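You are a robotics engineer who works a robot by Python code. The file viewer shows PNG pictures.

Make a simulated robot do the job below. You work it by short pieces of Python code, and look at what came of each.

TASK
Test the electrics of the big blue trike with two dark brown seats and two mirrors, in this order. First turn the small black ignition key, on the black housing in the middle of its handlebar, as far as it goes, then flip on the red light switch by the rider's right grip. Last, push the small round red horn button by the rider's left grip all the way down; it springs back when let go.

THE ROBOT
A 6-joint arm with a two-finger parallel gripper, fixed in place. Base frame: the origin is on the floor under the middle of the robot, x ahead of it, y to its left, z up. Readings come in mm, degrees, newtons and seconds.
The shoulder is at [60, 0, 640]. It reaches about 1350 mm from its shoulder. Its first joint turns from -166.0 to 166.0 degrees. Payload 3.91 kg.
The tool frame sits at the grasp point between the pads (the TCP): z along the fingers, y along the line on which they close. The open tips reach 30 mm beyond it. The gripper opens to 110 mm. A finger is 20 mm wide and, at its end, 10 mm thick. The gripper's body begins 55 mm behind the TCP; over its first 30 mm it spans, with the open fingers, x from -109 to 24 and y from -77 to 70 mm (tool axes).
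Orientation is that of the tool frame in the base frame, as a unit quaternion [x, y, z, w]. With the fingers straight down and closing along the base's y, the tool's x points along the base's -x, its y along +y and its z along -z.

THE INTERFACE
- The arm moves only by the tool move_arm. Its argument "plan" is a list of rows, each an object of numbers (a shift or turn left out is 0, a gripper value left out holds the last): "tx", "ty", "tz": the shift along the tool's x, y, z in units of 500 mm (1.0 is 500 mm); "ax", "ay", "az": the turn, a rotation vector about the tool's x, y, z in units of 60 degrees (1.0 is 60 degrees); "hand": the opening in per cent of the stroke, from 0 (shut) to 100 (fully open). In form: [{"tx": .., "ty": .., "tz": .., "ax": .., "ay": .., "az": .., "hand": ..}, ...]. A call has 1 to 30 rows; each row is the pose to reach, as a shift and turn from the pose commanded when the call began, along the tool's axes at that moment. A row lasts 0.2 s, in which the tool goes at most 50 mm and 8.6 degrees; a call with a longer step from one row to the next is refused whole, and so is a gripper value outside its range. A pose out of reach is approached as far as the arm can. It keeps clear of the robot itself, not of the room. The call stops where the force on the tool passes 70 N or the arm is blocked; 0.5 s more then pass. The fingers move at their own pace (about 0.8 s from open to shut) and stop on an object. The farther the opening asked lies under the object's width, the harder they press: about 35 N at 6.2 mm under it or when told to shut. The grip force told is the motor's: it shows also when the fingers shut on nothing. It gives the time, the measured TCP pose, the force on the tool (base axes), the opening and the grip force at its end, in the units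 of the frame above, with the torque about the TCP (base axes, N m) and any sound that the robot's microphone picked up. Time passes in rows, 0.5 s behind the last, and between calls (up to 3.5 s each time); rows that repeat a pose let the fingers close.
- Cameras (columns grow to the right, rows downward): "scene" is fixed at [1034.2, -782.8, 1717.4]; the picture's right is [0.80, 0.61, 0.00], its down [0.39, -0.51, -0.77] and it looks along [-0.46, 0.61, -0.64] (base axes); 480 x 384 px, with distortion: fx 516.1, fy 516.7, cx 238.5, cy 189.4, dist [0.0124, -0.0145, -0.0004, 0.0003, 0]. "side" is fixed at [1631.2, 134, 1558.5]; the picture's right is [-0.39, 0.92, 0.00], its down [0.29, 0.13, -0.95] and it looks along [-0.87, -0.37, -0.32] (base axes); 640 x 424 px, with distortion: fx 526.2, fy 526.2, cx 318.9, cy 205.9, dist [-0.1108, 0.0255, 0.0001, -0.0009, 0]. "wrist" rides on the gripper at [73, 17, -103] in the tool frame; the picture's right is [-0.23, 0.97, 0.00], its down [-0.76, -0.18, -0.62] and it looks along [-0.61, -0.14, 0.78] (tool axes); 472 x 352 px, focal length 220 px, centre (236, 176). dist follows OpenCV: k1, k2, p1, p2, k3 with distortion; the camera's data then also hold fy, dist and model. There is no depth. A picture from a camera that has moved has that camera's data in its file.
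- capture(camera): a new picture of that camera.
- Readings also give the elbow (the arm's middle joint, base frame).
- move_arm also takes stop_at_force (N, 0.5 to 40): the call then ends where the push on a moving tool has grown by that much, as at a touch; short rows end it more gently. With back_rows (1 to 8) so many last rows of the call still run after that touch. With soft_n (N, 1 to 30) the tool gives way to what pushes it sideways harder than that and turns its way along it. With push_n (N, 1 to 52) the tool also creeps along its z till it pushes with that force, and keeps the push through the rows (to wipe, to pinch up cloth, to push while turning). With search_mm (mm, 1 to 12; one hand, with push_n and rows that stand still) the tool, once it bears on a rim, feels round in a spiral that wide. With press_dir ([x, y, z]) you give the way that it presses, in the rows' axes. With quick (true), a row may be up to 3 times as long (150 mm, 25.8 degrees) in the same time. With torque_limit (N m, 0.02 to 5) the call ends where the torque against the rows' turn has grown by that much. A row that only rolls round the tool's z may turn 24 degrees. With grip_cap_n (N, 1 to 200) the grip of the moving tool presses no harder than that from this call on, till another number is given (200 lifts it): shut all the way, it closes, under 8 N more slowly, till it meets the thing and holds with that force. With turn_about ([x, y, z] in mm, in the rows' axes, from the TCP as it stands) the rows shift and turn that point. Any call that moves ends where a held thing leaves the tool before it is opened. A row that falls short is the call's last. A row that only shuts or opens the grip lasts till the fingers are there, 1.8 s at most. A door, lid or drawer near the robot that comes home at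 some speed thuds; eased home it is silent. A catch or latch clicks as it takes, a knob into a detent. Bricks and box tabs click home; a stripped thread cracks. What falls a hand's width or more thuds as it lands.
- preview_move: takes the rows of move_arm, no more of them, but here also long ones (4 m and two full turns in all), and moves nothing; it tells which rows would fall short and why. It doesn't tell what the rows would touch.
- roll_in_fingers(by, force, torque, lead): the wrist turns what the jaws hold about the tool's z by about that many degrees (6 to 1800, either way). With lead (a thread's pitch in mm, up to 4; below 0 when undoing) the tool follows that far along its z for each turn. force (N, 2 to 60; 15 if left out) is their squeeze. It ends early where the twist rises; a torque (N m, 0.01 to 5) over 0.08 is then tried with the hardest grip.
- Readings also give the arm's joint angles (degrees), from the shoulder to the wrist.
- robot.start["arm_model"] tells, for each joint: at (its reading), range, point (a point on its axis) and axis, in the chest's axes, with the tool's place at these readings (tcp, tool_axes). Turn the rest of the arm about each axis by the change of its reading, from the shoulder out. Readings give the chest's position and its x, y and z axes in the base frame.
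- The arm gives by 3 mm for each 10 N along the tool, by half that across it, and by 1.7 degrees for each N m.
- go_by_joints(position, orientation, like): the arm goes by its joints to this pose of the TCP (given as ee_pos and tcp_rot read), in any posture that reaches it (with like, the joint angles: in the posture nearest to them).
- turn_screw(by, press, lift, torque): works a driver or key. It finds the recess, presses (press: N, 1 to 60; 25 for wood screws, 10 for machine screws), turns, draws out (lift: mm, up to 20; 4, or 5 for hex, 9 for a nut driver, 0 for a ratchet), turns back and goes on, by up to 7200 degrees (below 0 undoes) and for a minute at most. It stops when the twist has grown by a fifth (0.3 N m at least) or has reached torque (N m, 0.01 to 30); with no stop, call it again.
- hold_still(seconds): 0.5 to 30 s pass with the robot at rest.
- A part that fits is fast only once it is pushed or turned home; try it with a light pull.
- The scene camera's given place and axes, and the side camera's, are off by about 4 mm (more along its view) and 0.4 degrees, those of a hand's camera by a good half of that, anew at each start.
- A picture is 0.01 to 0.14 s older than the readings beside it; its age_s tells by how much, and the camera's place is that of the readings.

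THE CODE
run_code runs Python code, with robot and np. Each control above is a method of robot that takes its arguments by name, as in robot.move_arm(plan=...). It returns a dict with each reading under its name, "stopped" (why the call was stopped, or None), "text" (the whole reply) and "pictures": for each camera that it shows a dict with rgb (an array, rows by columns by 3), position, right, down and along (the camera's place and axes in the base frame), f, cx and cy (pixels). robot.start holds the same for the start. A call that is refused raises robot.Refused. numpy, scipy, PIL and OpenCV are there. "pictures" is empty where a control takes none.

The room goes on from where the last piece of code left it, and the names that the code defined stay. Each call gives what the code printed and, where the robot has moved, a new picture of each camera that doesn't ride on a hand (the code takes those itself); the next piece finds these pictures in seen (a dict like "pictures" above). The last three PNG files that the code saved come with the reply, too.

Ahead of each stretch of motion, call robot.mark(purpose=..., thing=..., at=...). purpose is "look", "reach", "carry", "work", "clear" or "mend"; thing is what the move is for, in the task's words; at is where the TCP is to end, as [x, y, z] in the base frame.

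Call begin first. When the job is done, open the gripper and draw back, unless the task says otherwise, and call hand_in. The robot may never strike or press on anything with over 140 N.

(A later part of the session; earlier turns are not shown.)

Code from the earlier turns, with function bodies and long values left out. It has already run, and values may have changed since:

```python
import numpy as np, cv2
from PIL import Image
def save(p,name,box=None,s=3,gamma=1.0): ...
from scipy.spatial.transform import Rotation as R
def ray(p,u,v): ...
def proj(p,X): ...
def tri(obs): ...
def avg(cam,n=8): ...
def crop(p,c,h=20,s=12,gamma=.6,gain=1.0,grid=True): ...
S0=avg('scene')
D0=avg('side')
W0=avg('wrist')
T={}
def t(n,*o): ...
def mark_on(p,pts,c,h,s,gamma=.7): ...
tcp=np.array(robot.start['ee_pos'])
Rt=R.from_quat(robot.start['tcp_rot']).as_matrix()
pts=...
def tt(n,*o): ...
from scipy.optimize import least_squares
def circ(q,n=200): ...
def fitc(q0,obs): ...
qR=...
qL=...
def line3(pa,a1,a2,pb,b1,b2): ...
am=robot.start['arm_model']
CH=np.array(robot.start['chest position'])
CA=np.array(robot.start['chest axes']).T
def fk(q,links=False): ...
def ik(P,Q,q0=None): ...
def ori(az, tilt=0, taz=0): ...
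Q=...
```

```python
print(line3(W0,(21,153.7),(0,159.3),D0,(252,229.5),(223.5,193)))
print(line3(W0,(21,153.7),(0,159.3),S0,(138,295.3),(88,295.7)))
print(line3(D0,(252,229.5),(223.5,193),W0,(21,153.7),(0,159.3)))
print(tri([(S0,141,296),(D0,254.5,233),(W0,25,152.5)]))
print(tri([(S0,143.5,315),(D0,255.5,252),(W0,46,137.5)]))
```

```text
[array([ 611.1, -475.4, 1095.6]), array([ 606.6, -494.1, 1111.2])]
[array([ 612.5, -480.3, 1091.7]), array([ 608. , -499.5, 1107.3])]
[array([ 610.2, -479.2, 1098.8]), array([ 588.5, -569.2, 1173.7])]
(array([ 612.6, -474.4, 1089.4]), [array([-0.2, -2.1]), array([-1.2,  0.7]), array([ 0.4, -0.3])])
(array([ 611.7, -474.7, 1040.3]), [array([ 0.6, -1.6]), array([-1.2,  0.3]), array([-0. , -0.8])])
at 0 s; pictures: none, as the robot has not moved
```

```python
def seg(a,b,n=30): return np.linspace(np.array(a,float),np.array(b,float),n)
def disc(q):
    out=[]
    az,el=q[3:5];nn=np.array([np.cos(az)*np.cos(el),np.sin(az)*np.cos(el),np.sin(el)])
    for k,back in [(1,0),(.7,0),(.35,0),(.85,10),(.65,20),(.3,20)]:
        qq=np.array(q,float);qq[5:7]*=k;out.append(circ(qq,60)-nn*back)
    return np.vstack(out)
OB=dict(stalkL=np.vstack([seg([611,-475,1038],[612,-474,1090]),seg([612,-474,1090],[583,-592,1192],60)]),
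 stalkR=np.vstack([seg([837,-245,1036],[837,-244,1086]),seg([837,-244,1086],[925,-186,1183],60)]),
 mirL=disc(qL),mirR=disc(qR))
def boxes(op):
    h=op/2
    return dict(f1=([-10,h,0],[10,h+10,30]),f2=([-10,-h-10,0],[10,-h,30]),g1=([-10,h,-55],[10,h+15,5]),g2=([-10,-h-15,-55],[10,-h,5]),
     body=([-24,-68,-105],[24,68,-55]),fl=([-42,-42,-170],[42,42,-100]),wr=([-60,-60,-270],[60,60,-160]),
     orange=([-118,-100,-158],[-55,-15,-72]),arm=([-90,-25,-140],[0,25,-100]),cam=([30,-12,-150],[108,48,-88]))
def clear(P,Q,op=0,obs=None):
    best=(1e9,)
    for on,pts in (obs or OB).items():
        L=(pts-P)@Q
        for bn,(lo,hi) in boxes(op).items():
            d=np.linalg.norm(np.maximum(0,np.maximum(np.array(lo)-L,L-np.array(hi))),axis=1).min()
            if d<best[0]: best=(round(d,1),on,bn)
    return best
for az in (190,168,150,120,90,60): print('key',az,clear(np.array([710,-265,1025]),ori(az),10),clear(np.array([710,-265,1090]),ori(az),40))
fw=np.array([-1,1,0])/2**.5;rt=np.array([1,1,0])/2**.5;up=np.array([0,0,1.])
for az in (135,110,90,45):
  for tl,ta in [(20,225),(30,225),(40,225),(25,250),(35,250),(30,270)]:
    Q=ori(az,tl,ta);tip=np.array([870,-255,1056])
    c=[clear(tip+fw*s-30*Q[:,2],Q) for s in (-25,10)]
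    print('sw',az,tl,ta,c,ik(tip-30*Q[:,2],Q)[0])
for az in (225,180,135,90):
  for tl,ta in [(15,0),(20,0),(25,10),(25,25),(30,25)]:
    Q=ori(az,tl,ta);tip=np.array([614,-502,1044])
    print('horn',az,tl,ta,clear(tip-30*Q[:,2],Q),ik(tip-30*Q[:,2],Q)[0])
o,r=ray(W0,110,38);print('pillar foot',o-r*o[2]/r[2])
o,r=ray(W0,0,70);print('pillar foot',o-r*o[2]/r[2])
o,r=ray(W0,121,0);print('pillar foot',o-r*o[2]/r[2])
```

```text
key 190 (np.float64(20.5), 'stalkR', 'orange') (np.float64(66.8), 'stalkR', 'orange')
key 168 (np.float64(53.8), 'stalkR', 'arm') (np.float64(90.8), 'mirR', 'arm')
key 150 (np.float64(69.5), 'stalkR', 'arm') (np.float64(96.6), 'stalkR', 'body')
key 120 (np.float64(56.6), 'stalkR', 'body') (np.float64(81.8), 'stalkR', 'body')
key 90 (np.float64(59.0), 'stalkR', 'body') (np.float64(83.3), 'stalkR', 'body')
key 60 (np.float64(58.1), 'stalkR', 'cam') (np.float64(88.3), 'stalkR', 'body')
sw 135 20 225 [(np.float64(7.5), 'mirR', 'body'), (np.float64(7.1), 'mirR', 'body')] [22.4 23.3  0.  59.9 18.4 88.9 23.5]
sw 135 30 225 [(np.float64(23.7), 'mirR', 'body'), (np.float64(9.0), 'stalkR', 'g1')] [24.9 21.3  0.  64.7 28.2 83.6 19.5]
sw 135 40 225 [(np.float64(40.4), 'mirR', 'body'), (np.float64(9.9), 'stalkR', 'g1')] [27.2 19.7  0.  69.4 38.5 79.3 14.3]
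sw 135 25 250 [(np.float64(22.0), 'mirR', 'body'), (np.float64(11.9), 'mirR', 'body')] [24.1 27.6  0.  54.1 25.3 99.3 24.8]
sw 135 35 250 [(np.float64(38.0), 'mirR', 'body'), (np.float64(12.2), 'stalkR', 'f2')] [26.5 27.4  0.  56.5 35.2 98.7 23.2]
sw 135 30 270 [(np.float64(33.5), 'mirR', 'cam'), (np.float64(11.2), 'mirR', 'body')] [ 24.6  33.1   0.   46.1  29.3 111.6  28.7]
sw 110 20 225 [(np.float64(9.4), 'mirR', 'cam'), (np.float64(3.5), 'mirR', 'body')] [22.4 23.3  0.  59.9 18.4 88.9 48.5]
sw 110 30 225 [(np.float64(30.6), 'mirR', 'cam'), (np.float64(7.2), 'stalkR', 'g2')] [24.9 21.3  0.  64.7 28.2 83.6 44.5]
sw 110 40 225 [(np.float64(41.1), 'stalkR', 'g2'), (np.float64(7.6), 'stalkR', 'f2')] [27.2 19.7  0.  69.4 38.5 79.3 39.3]
sw 110 25 250 [(np.float64(6.1), 'mirR', 'cam'), (np.float64(10.5), 'stalkR', 'g2')] [24.1 27.6  0.  54.1 25.3 99.3 49.8]
sw 110 35 250 [(np.float64(26.4), 'mirR', 'cam'), (np.float64(11.5), 'stalkR', 'f2')] [26.5 27.4  0.  56.5 35.2 98.7 48.2]
sw 110 30 270 [(np.float64(3.9), 'mirR', 'cam'), (np.float64(7.1), 'mirR', 'cam')] [ 24.6  33.1   0.   46.1  29.3 111.6  53.7]
sw 90 20 225 [(np.float64(0.0), 'mirR', 'cam'), (np.float64(3.4), 'stalkR', 'g2')] [22.4 23.3  0.  59.9 18.4 88.9 68.5]
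sw 90 30 225 [(np.float64(5.4), 'mirR', 'cam'), (np.float64(3.3), 'stalkR', 'g2')] [24.9 21.3  0.  64.7 28.2 83.6 64.5]
sw 90 40 225 [(np.float64(28.2), 'mirR', 'cam'), (np.float64(4.5), 'stalkR', 'g2')] [27.2 19.7  0.  69.4 38.5 79.3 59.3]
sw 90 25 250 [(np.float64(0.0), 'mirR', 'cam'), (np.float64(0.0), 'mirR', 'cam')] [24.1 27.6  0.  54.1 25.3 99.3 69.8]
sw 90 35 250 [(np.float64(20.1), 'mirR', 'cam'), (np.float64(9.9), 'stalkR', 'g2')] [26.5 27.4  0.  56.5 35.2 98.7 68.2]
sw 90 30 270 [(np.float64(9.9), 'mirR', 'cam'), (np.float64(0.0), 'mirR', 'cam')] [ 24.6  33.1   0.   46.1  29.3 111.6  73.7]
sw 45 20 225 [(np.float64(8.9), 'mirR', 'cam'), (np.float64(0.0), 'mirR', 'cam')] [ 22.4  23.3   0.   59.9  18.4  88.9 113.5]
sw 45 30 225 [(np.float64(17.8), 'mirR', 'cam'), (np.float64(1.0), 'mirR', 'cam')] [ 24.9  21.3   0.   64.7  28.2  83.6 109.5]
sw 45 40 225 [(np.float64(31.9), 'mirR', 'cam'), (np.float64(5.8), 'stalkR', 'g2')] [ 27.2  19.7   0.   69.4  38.5  79.3 104.3]
sw 45 25 250 [(np.float64(35.1), 'mirR', 'cam'), (np.float64(3.0), 'mirR', 'cam')] [ 24.1  27.6   0.   54.1  25.3  99.3 114.8]
sw 45 35 250 [(np.float64(45.8), 'stalkR', 'f2'), (np.float64(12.2), 'stalkR', 'f2')] [ 26.5  27.4   0.   56.5  35.2  98.7 113.2]
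sw 45 30 270 [(np.float64(46.1), 'stalkR', 'f2'), (np.float64(12.3), 'stalkR', 'f2')] [ 24.6  33.1   0.   46.1  29.3 111.6 118.7]
horn 225 15 0 (np.float64(0.0), 'stalkL', 'cam') [ 39.2  20.6   0.   64.5  -9.8 106.4 -86. ]
horn 225 20 0 (np.float64(0.0), 'stalkL', 'cam') [ 38.3  22.2   0.   62.7 -13.1 110.5 -86.2]
horn 225 25 10 (np.float64(0.0), 'mirL', 'cam') [ 36.6  22.5   0.   63.2 -19.2 111.  -85.9]
horn 225 25 25 (np.float64(0.0), 'mirL', 'cam') [ 35.5  20.1   0.   66.8 -22.4 104.9 -84.1]
horn 225 30 25 (np.float64(0.0), 'mirL', 'cam') [ 34.4  21.    0.   66.5 -26.7 107.1 -84.1]
horn 180 15 0 (np.float64(8.0), 'mirL', 'fl') [ 39.2  20.6   0.   64.5  -9.8 106.4 -41. ]
horn 180 20 0 (np.float64(11.6), 'mirL', 'fl') [ 38.3  22.2   0.   62.7 -13.1 110.5 -41.2]
horn 180 25 10 (np.float64(11.2), 'stalkL', 'g1') [ 36.6  22.5   0.   63.2 -19.2 111.  -40.9]
horn 180 25 25 (np.float64(8.2), 'stalkL', 'g1') [ 35.5  20.1   0.   66.8 -22.4 104.9 -39.1]
horn 180 30 25 (np.float64(8.2), 'stalkL', 'g1') [ 34.4  21.    0.   66.5 -26.7 107.1 -39. ]
horn 135 15 0 (np.float64(0.0), 'stalkL', 'body') [ 39.2  20.6   0.   64.5  -9.8 106.4   4. ]
horn 135 20 0 (np.float64(0.0), 'stalkL', 'body') [ 38.3  22.2   0.   62.7 -13.1 110.5   3.8]
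horn 135 25 10 (np.float64(4.5), 'stalkL', 'body') [ 36.6  22.5   0.   63.2 -19.2 111.    4.1]
horn 135 25 25 (np.float64(8.9), 'stalkL', 'body') [ 35.5  20.1   0.   66.8 -22.4 104.9   5.9]
horn 135 30 25 (np.float64(13.0), 'stalkL', 'f1') [ 34.4  21.    0.   66.5 -26.7 107.1   6. ]
horn 90 15 0 (np.float64(0.0), 'stalkL', 'orange') [ 39.2  20.6   0.   64.5  -9.8 106.4  49. ]
horn 90 20 0 (np.float64(0.0), 'stalkL', 'orange') [ 38.3  22.3   0.   62.7 -13.1 110.5  48.8]
horn 90 25 10 (np.float64(0.0), 'stalkL', 'orange') [ 36.6  22.5   0.   63.2 -19.2 111.   49.1]
horn 90 25 25 (np.float64(0.0), 'stalkL', 'orange') [ 35.5  20.1   0.   66.8 -22.4 104.9  50.9]
horn 90 30 25 (np.float64(0.0), 'mirL', 'orange') [ 34.4  21.    0.   66.5 -26.7 107.1  51. ]
pillar foot [ 503.1 -802.5    0. ]
pillar foot [  499.4 -1516.      0. ]
pillar foot [ 373.4 -658.4    0. ]
at 0 s; pictures: none, as the robot has not moved
```

```python
from scipy.spatial.transform import Slerp
from scipy.interpolate import PchipInterpolator
ST=dict(P=np.array(robot.start['ee_pos'],float),Q=R.from_quat(robot.start['tcp_rot']).as_matrix(),op=110.)
def rows_from(poses):
    P0_,Q0_=ST['P'],ST['Q'];rows=[]
    for P,Q,op in poses:
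        t_=Q0_.T@(P-P0_)/500;a=np.degrees(R.from_matrix(Q0_.T@Q).as_rotvec())/60
        r=dict(tx=t_[0],ty=t_[1],tz=t_[2],ax=a[0],ay=a[1],az=a[2])
        if op is not None: r['hand']=float(np.clip(op/1.1,0,100))
        rows.append({k:float(v) for k,v in r.items()})
    return rows
def path(ctrl,Q1,op1=None,vmax=42,wmax=7.5,rot=(0,1),grip=(0,1),nmin=2):
    # Bezier through control points from the present pose, eased at both ends
    C=[ST['P']]+[np.array(c,float) for c in ctrl]
    s=np.linspace(0,1,400)
    from math import comb
    n=len(C)-1
    B=sum(np.outer(comb(n,i)*s**i*(1-s)**(n-i),C[i]) for i in range(n+1))
    L=np.r_[0,np.cumsum(np.linalg.norm(np.diff(B,axis=0),axis=1))];Ln=L/L[-1] if L[-1]>1e-6 else s
    sl=Slerp([0,1],R.from_matrix([ST['Q'],Q1]))
    for N in range(nmin,31):
        u=np.arange(0,N+1)/N;e=.35*u+.65*(u*u*(3-2*u))
        Ps=np.stack([np.interp(e,Ln,B[:,k]) for k in range(3)],1)
        Rs=sl(np.clip((e-rot[0])/(rot[1]-rot[0]),0,1))
        if np.linalg.norm(np.diff(Ps,axis=0),axis=1).max()<=vmax and np.degrees((Rs[:-1].inv()*Rs[1:]).magnitude()).max()<=wmax: break
    g=np.clip((e-grip[0])/(grip[1]-grip[0]),0,1)
    return [(Ps[i],Rs[i].as_matrix(),None if op1 is None else ST['op']+(op1-ST['op'])*g[i]) for i in range(1,N+1)]
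def run(poses,**kw):
    r=robot.move_arm(plan=rows_from(poses),**kw)
    print(r['text'])
    if r['stopped'] or kw.get('push_n') or kw.get('soft_n'):
        ST['P']=np.array(r['ee_pos'],float);ST['Q']=R.from_quat(r['tcp_rot']).as_matrix()
    else:
        ST['P'],ST['Q']=poses[-1][0].copy(),poses[-1][1].copy()
    if poses[-1][2] is not None: ST['op']=poses[-1][2]
    global last;last=r
    return r
def check(poses):
    return min((clear(P,Q,ST['op'] if op is None else op) for P,Q,op in poses),key=lambda c:c[0])
hov=np.array([709.,-265.,1076.])
ps=path([hov+[0,0,90],hov],ori(168),36,rot=(0,.9),grip=(0,.9))
print(len(ps),check(ps))
robot.mark(purpose='reach',thing='ignition key',at=[709,-265,1025])
run(ps)
W1=avg('wrist');S1=avg('scene');D1=avg('side')
save(W1,'w.png',s=3,gamma=.7)
c=proj(W1,[709,-265,1005])[0];print(c)
Image.fromarray(crop(W1,c,45,11,gamma=.7)).save('a.png')
Image.fromarray(np.hstack([crop(S1,(268,260),40,9,gain=1.3),crop(D1,(319,285),40,9,gain=1.3)])).save('b.png')
```

```text
10 (np.float64(87.5), 'stalkR', 'orange')
t: 3.3
ee_pos: [705.6, -264.7, 1075.8]
tcp_rot: [0.105, 0.994, -0.001, -0.001]
ft_force: [-0.3, -0.3, -0.3]
moment: [0.01, -0.01, 0.0]
opening: 36.0
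grip_force: 0.1
joint angles: [22.3, 10.0, 0.0, 77.6, -0.1, 92.3, -10.3]
elbow: [194.9, -56.7, 1218.7]
joints allow a turn about the tool's z of: [180.0, -160.0]
chest position: [61.9, -1.5, 640.2]
chest axes: [[1.0, 0.0, -0.0036], [0.0, 1.0, 0.0011], [0.0036, -0.0011, 1.0]]
[235.  118.8]
at 3 s; pictures: scene, side, w.png, a.png, b.png
```

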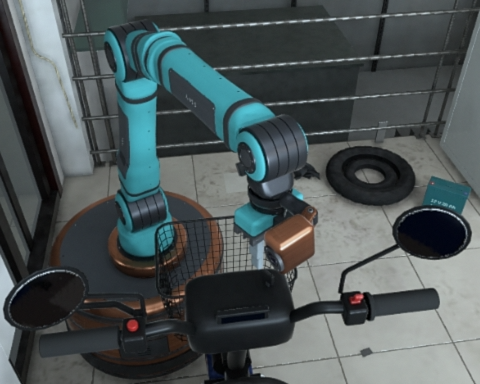

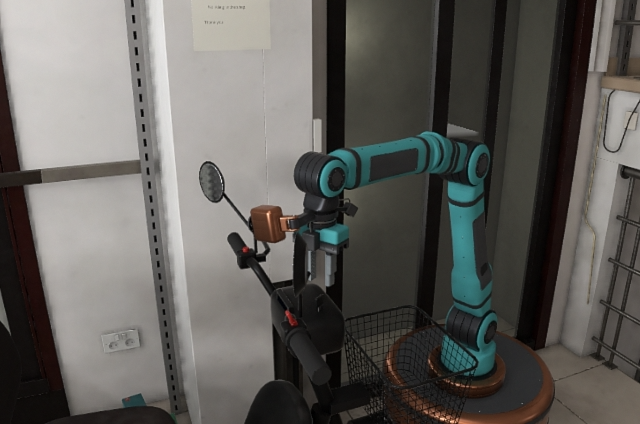

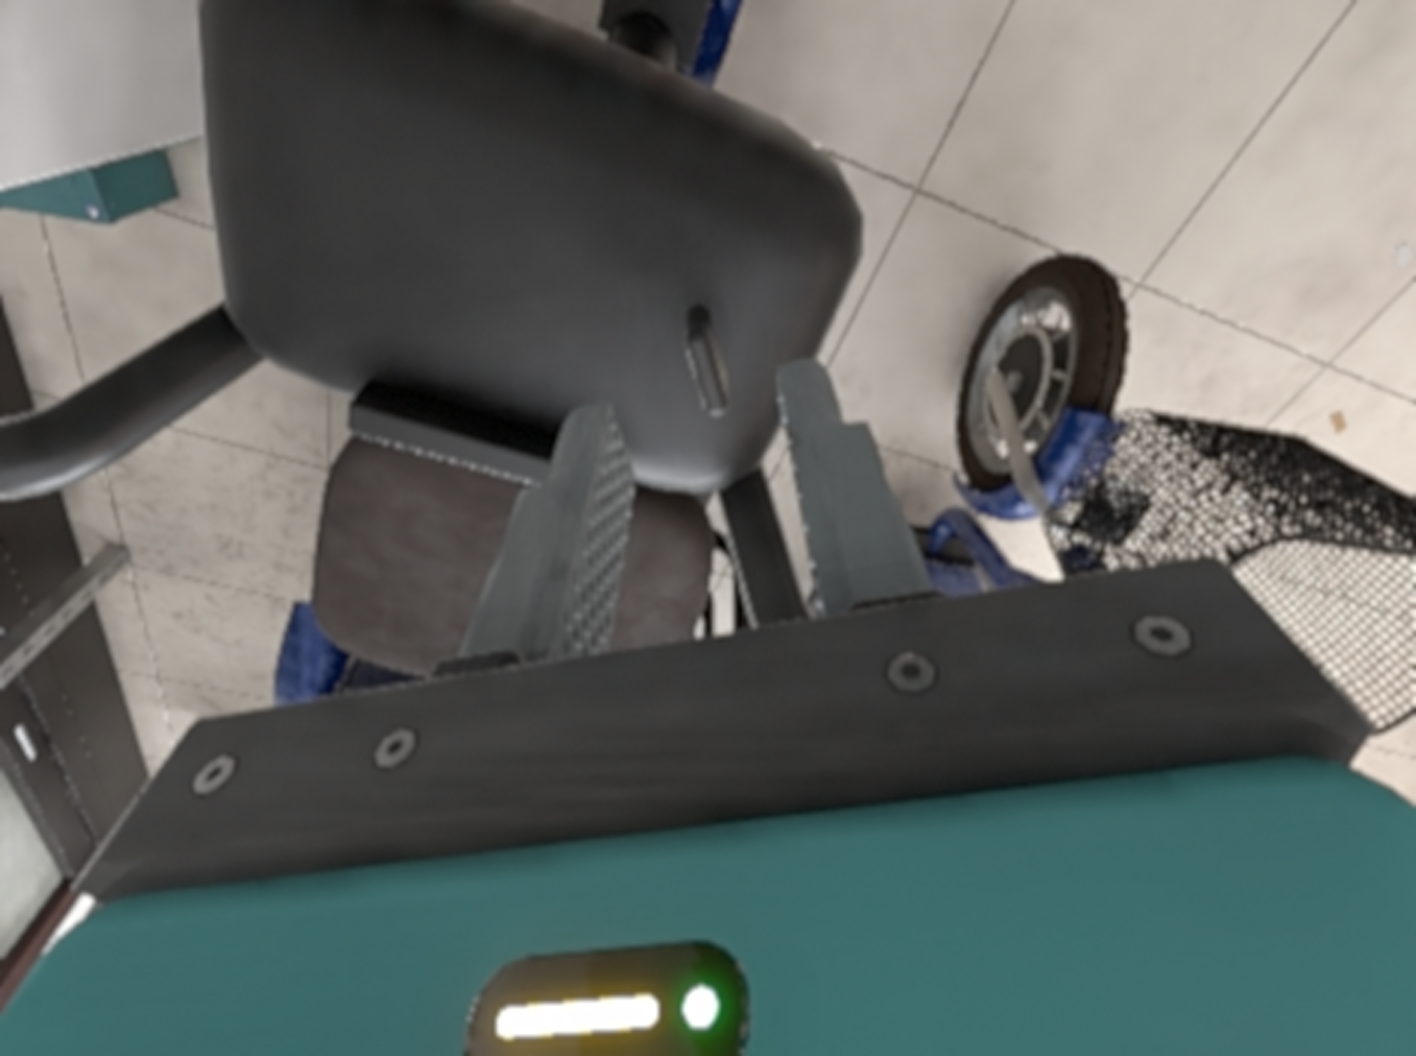

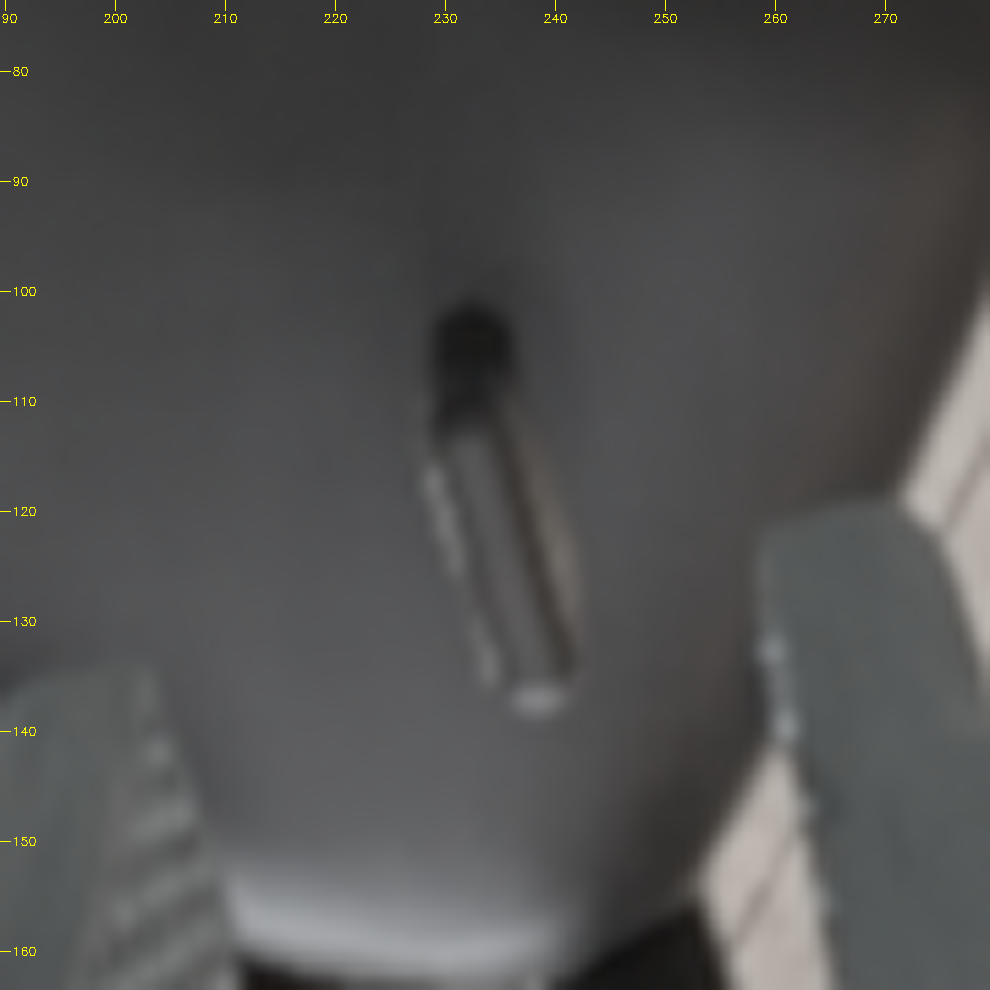

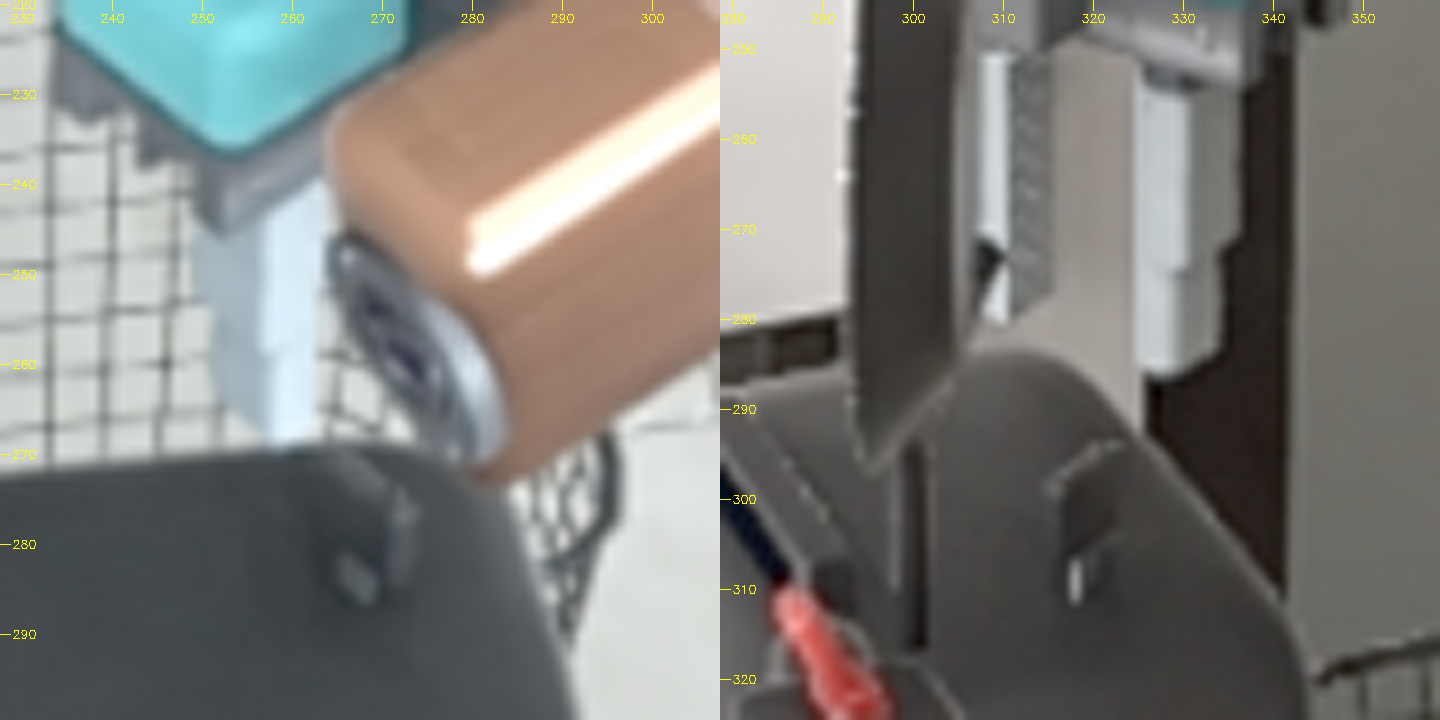

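```python
P1=np.array(last['ee_pos']);Q1=R.from_quat(last['tcp_rot']).as_matrix()
print({a:b for a,b in W1.items() if a!='rgb'})
print('cam in tool',Q1.T@(W1['position']-P1), Rt.T@(W0['position']-tcp))
for v in ([10,18,30],[10,-18,30],[10,28,30],[10,-28,30],[-10,-18,30]): print(v,proj(W1,P1+Q1@np.array(v)))
for v in ([10,55,30],[10,-55,30],[10,65,30],[10,-65,30],[-10,-55,30],[-10,55,30]): print(v,proj(W0,tcp+Rt@np.array(v)))
def onz(p,u,v,z):
    o,r=ray(p,u,v);return o+r*(z-o[2])/r[2]
for z in (1010,1013,1016):
    a=onz(W1,232,112.5,z);b=onz(W1,238,137.5,z);print(z,a,b,(a+b)/2,np.degrees(np.arctan2(*(b-a)[1::-1])))
print('base',onz(W1,232.5,104,975))
t('keyA',(S1,264,270),(D1,322,293.8),(W1,232,112.5))
t('keyB',(S1,272.3,276),(D1,315.7,298.3),(W1,238,137))
for n,o in [('fL out',[(S1,262,269),(D1,311,280.3)])]:
    pass
pts={n:P1+Q1@np.array(v) for n,v in dict(a=[-10,-18,30],b=[-10,-28,30],c=[10,-28,30],d=[10,-18,30],e=[-10,18,30],f=[-10,28,30],g=[10,28,30]).items()}
pts['A']=T['keyA'];pts['B']=T['keyB']
Image.fromarray(np.hstack([mark_on(S1,pts,(264,270),22,16),mark_on(D1,pts,(319,290),22,16)])).save('b.png')
Image.fromarray(mark_on(W1,pts,(232,125),55,10)).save('a.png')
```

```text
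{'position': array([ 639.1, -231.4, 1180.7]), 'right': array([0.4, 0.9, 0. ]), 'down': array([ 0.7, -0.3,  0.6]), 'along': array([ 0.6, -0.3, -0.8]), 'f': 219.5, 'cx': 236.0, 'cy': 176.0, 'age_s': 0.044}
cam in tool [  72.2   18.4 -104.8] [  73.2   18.  -104. ]
[10, 18, 30] [[256.2 120.1]]
[10, -18, 30] [[203.6 131.5]]
[10, 28, 30] [[271.5 116.8]]
[10, -28, 30] [[189.6 134.6]]
[-10, -18, 30] [[212.3 155.7]]
[10, 55, 30] [[316.  109.5]]
[10, -55, 30] [[154.8 144.2]]
[10, 65, 30] [[332.5 105.9]]
[10, -65, 30] [[141.7 147. ]]
[-10, -55, 30] [[166.7 166.8]]
[-10, 55, 30] [[316.2 137.2]]
1010 [ 701.1 -264.  1010. ] [ 723.7 -269.1 1010. ] [ 712.4 -266.5 1010. ] -12.724988382250277
1013 [ 700.1 -263.4 1013. ] [ 722.3 -268.4 1013. ] [ 711.2 -265.9 1013. ] -12.724988382250311
1016 [ 699.  -262.8 1016. ] [ 720.8 -267.7 1016. ] [ 709.9 -265.3 1016. ] -12.724988382250363
base [ 706.5 -266.6  975. ]
keyA [ 697.8 -262.5 1013.2] [array([ 0.8, -1.3]), array([-1.6,  0.4]), array([-0.3, -2.8])]
keyB [ 719.2 -267.  1013.7] [array([ 1. , -0.3]), array([-1.1, -0.3]), array([-0. , -2.7])]
at 3 s; pictures: b.png, a.png
```

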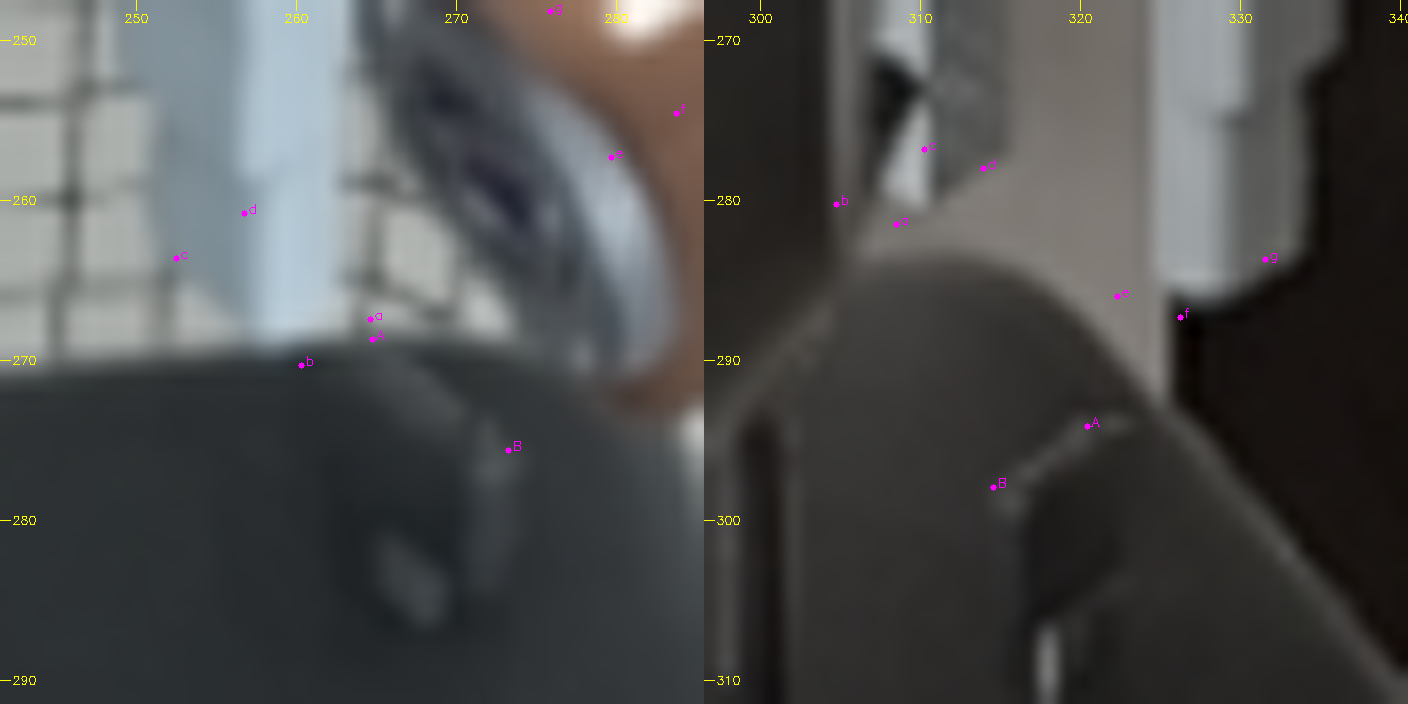

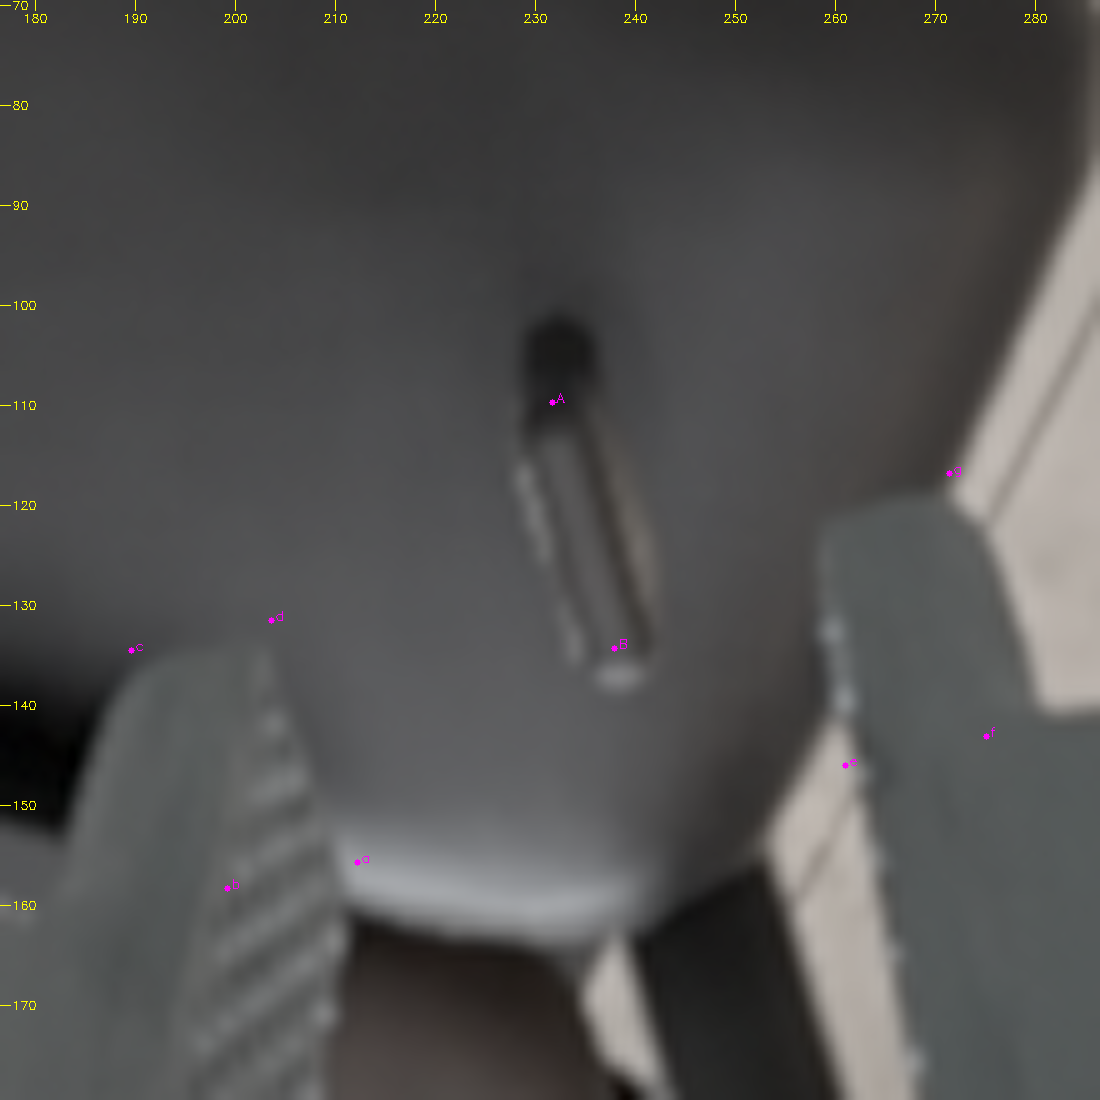

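```python
OFF=dict(scene=(-2.0,.3),side=(2.2,-.7),wrist=(.8,1.2))
def cor(p,cam):
    q=dict(p);q['cx']=p['cx']+OFF[cam][0];q['cy']=p['cy']+OFF[cam][1];return q
s1,d1,w1,w0=cor(S1,'scene'),cor(D1,'side'),cor(W1,'wrist'),cor(W0,'wrist')
t('keyA',(s1,264,270),(d1,322,293.8),(w1,232,112.5))
t('keyB',(s1,272.3,276),(d1,315.7,298.3),(w1,238,137))
t('keybase',(s1,267.2,285),(d1,319.3,310.5),(w1,232.5,104.5))
t('horn',(s1,132,324),(d1,245,247.5),(w0,28.5,143.5))
t('swtip',(s1,358.5,295.5),(d1,286.5,311))
t('swbase',(s1,354.5,300),(d1,292.5,322))
print((T['keyA']+T['keyB'])/2)
def stretch(p,c,h,s,lo,hi):
    q=dict(p);q['rgb']=np.clip((p['rgb']-lo)/(hi-lo),0,1)*255
    return crop(q,c,h,s,gamma=1)
Image.fromarray(np.hstack([stretch(S0,(268,279),14,18,20,70),stretch(D0,(319,303),14,18,20,80),stretch(W1,(235,120),21,12,5,70)])).save('a.png')
```

```text
keyA [ 699.8 -263.3 1012.9] [array([-0.6, -0.1]), array([-0. ,  0.1]), array([0.8, 0.8])]
keyB [ 721.1 -267.7 1013.2] [array([-0.4,  0.9]), array([ 0.4, -0.5]), array([1. , 0.5])]
keybase [ 707.6 -265.2  976.5] [array([-1.5,  0.8]), array([ 0.5, -0.3]), array([2.6, 1.7])]
horn [ 614.7 -503.4 1047.7] [array([-2.5,  0. ]), array([ 0.5, -0.1]), array([2.6, 1.3])]
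swtip [ 876.  -257.7 1067.3] [array([0.2, 1. ]), array([ 0.6, -0.6])]
swbase [ 868.9 -249.4 1042.1] [array([0.2, 1. ]), array([ 0.6, -0.6])]
[ 710.4 -265.5 1013.1]
at 3 s; pictures: a.png
```

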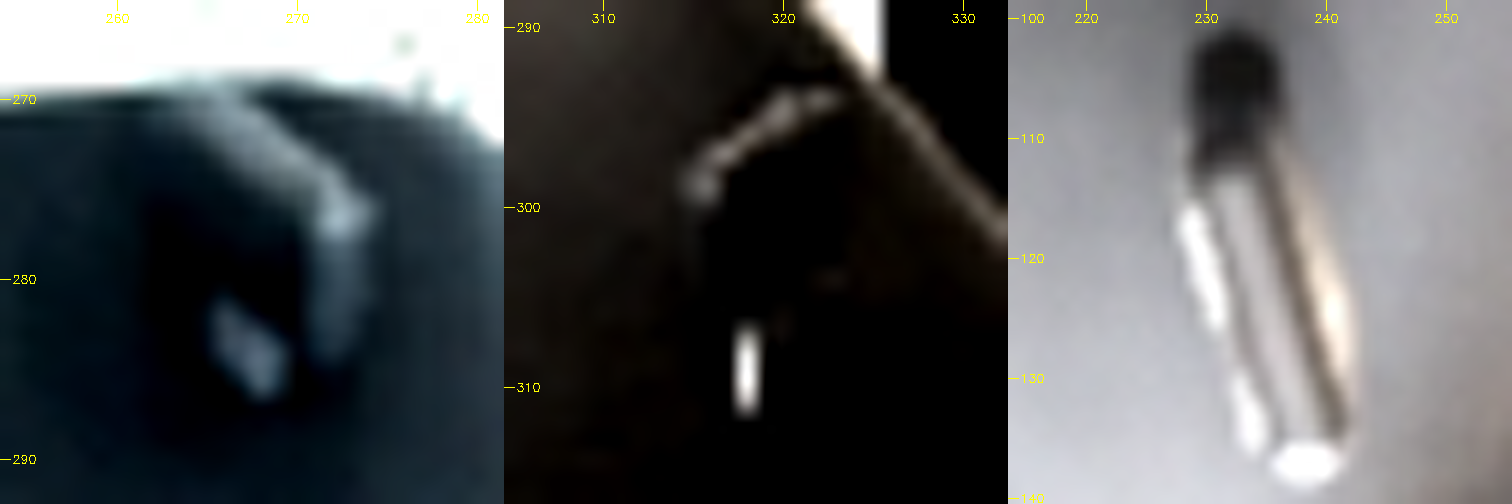

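```python
ST['P']=P1.copy()
kp=np.array([710.4,-265.6,1026.])
ps=path([kp+[0,0,30],kp],ST['Q'],22,vmax=16)
ps+= [(kp,ST['Q'],0.)]
robot.mark(purpose='reach',thing='ignition key',at=kp.tolist())
run(ps)
W2=avg('wrist',4);S2=avg('scene',4);D2=avg('side',4)
Image.fromarray(crop(W2,(232,150),70,7,gamma=.7)).save('a.png')
Image.fromarray(np.hstack([crop(S2,(268,280),40,9,gain=1.3),crop(D2,(319,295),40,9,gain=1.3)])).save('b.png')
```

```text
t: 5.0
ee_pos: [710.2, -265.1, 1028.5]
tcp_rot: [0.105, 0.994, -0.002, -0.002]
ft_force: [-2.2, -5.5, 0.6]
moment: [0.05, 0.09, 0.0]
opening: 6.9
grip_force: 35.0
joint angles: [22.1, 10.1, 0.0, 82.6, -0.2, 87.3, -10.1]
elbow: [196.9, -55.4, 1215.4]
joints allow a turn about the tool's z of: [180.0, -160.0]
chest position: [61.8, -2.0, 640.2]
chest axes: [[1.0, -0.0005, -0.0034], [0.0006, 1.0, 0.0017], [0.0034, -0.0017, 1.0]]
at 5 s; pictures: scene, side, a.png, b.png
```

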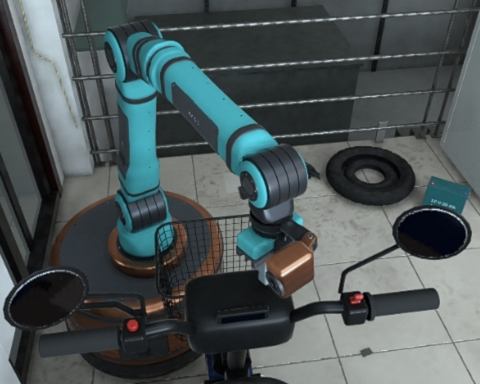

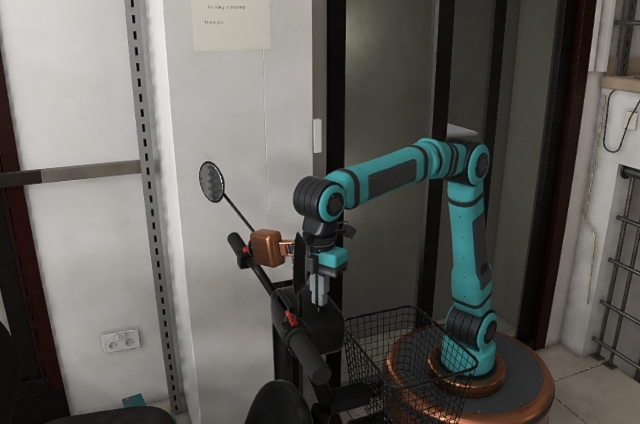

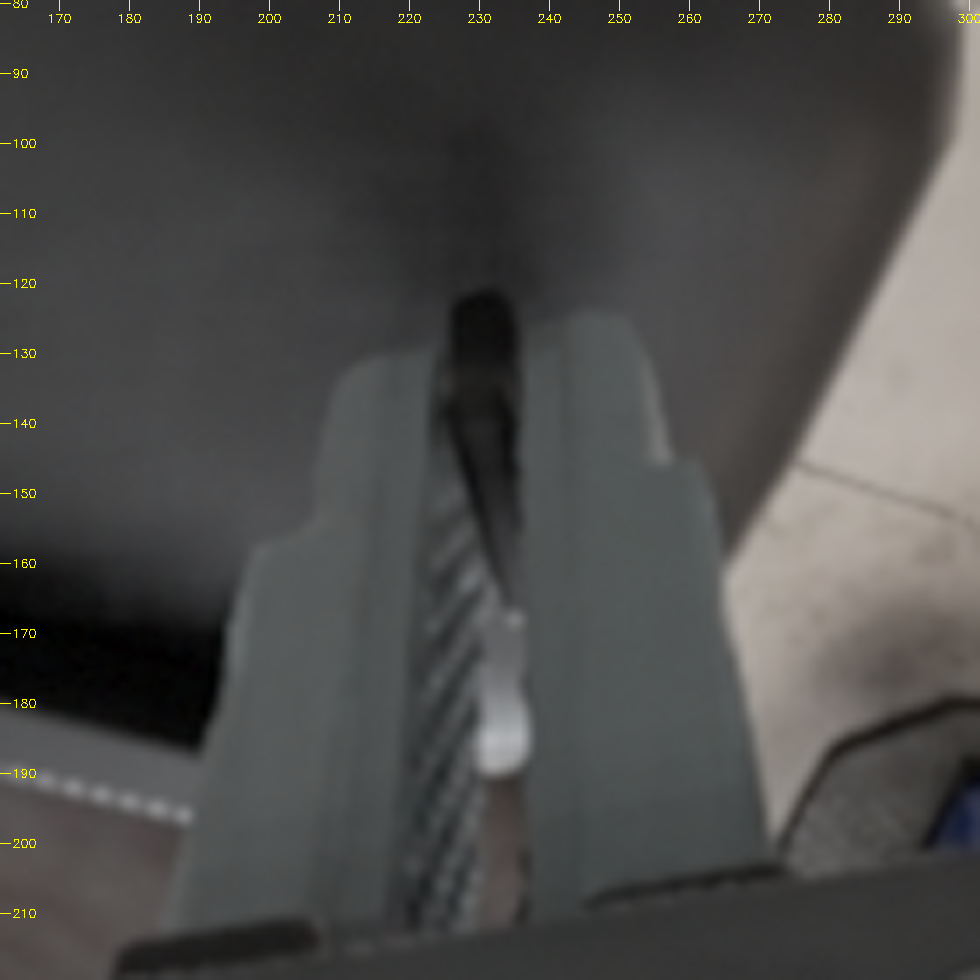

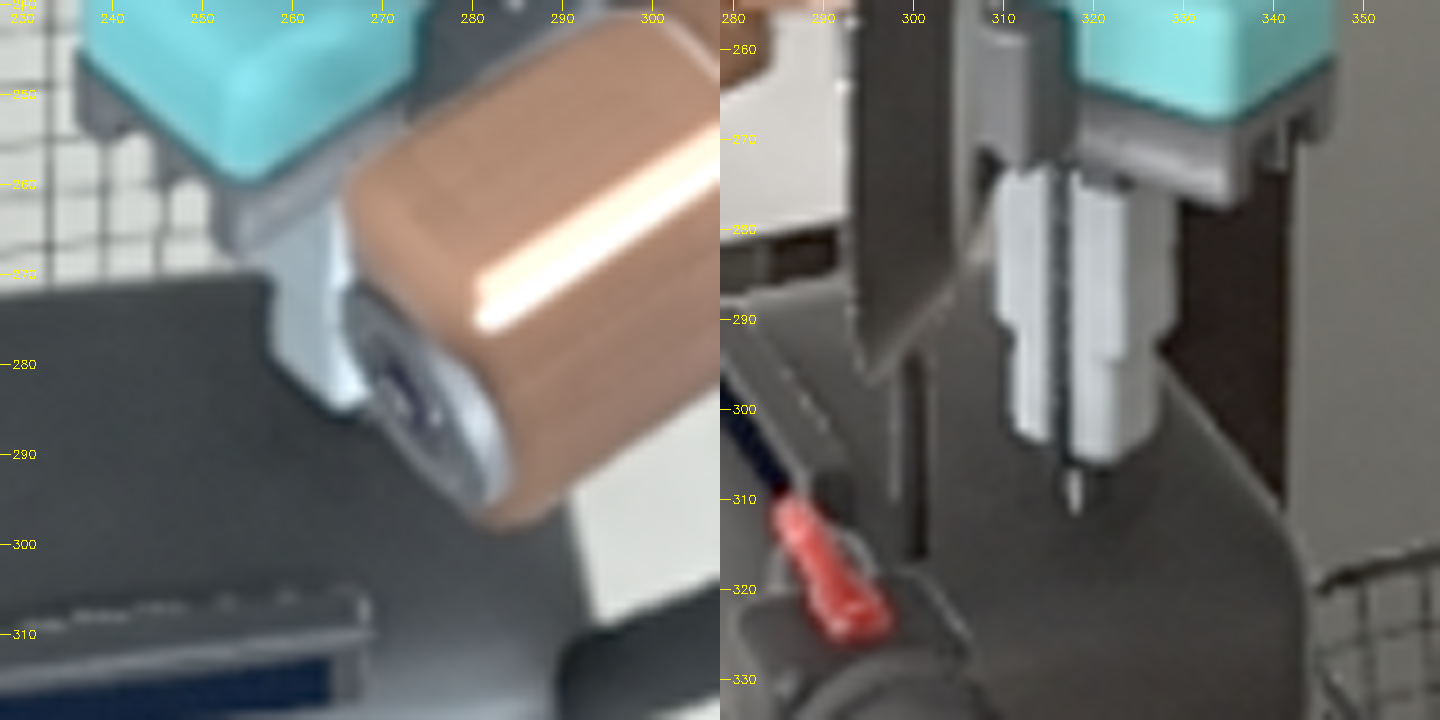

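```python
Qk=ST['Q'].copy();kp2=ST['P']+np.array([-.3,-.7,0])
def rolled(Q,deg): return Q@R.from_rotvec([0,0,np.radians(deg)]).as_matrix()
ps=[(kp2,rolled(Qk,3.5*(i+1)),0.) for i in range(30)]
robot.mark(purpose='work',thing='ignition key',at=kp2.tolist())
r=run(ps,torque_limit=0.35)
def azof(Q): return np.degrees(np.arctan2(Q[1,0],Q[0,0]))
print(r['stopped'],azof(R.from_quat(r['tcp_rot']).as_matrix()))
W3=avg('wrist',4);S3=avg('scene',4)
save(W3,'w.png',s=3,gamma=.7)
save(S3,'s0.png',(160,220,480,384),4,.7)
```

```text
t: 9.8
ee_pos: [710.7, -264.9, 1028.5]
tcp_rot: [0.644, 0.765, 0.002, -0.001]
ft_force: [-2.4, 0.1, 0.4]
moment: [0.09, -0.09, 0.26]
opening: 6.9
grip_force: 35.3
joint angles: [22.3, 10.1, 0.0, 82.6, 0.3, 87.3, 57.9]
elbow: [198.1, -58.7, 1216.0]
joints allow a turn about the tool's z of: [110.0, -230.0]
chest position: [61.7, -1.5, 640.2]
chest axes: [[1.0, -0.0001, -0.0033], [0.0001, 1.0, 0.001], [0.0033, -0.001, 1.0]]
heard: click
stopped in row 22: the torque grew by the amount asked; the commanded pose is now the measured one
stopped in row 22: the torque grew by the amount asked; the commanded pose is now the measured one 99.81684685154238
at 10 s; pictures: scene, side, w.png, s0.png
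```

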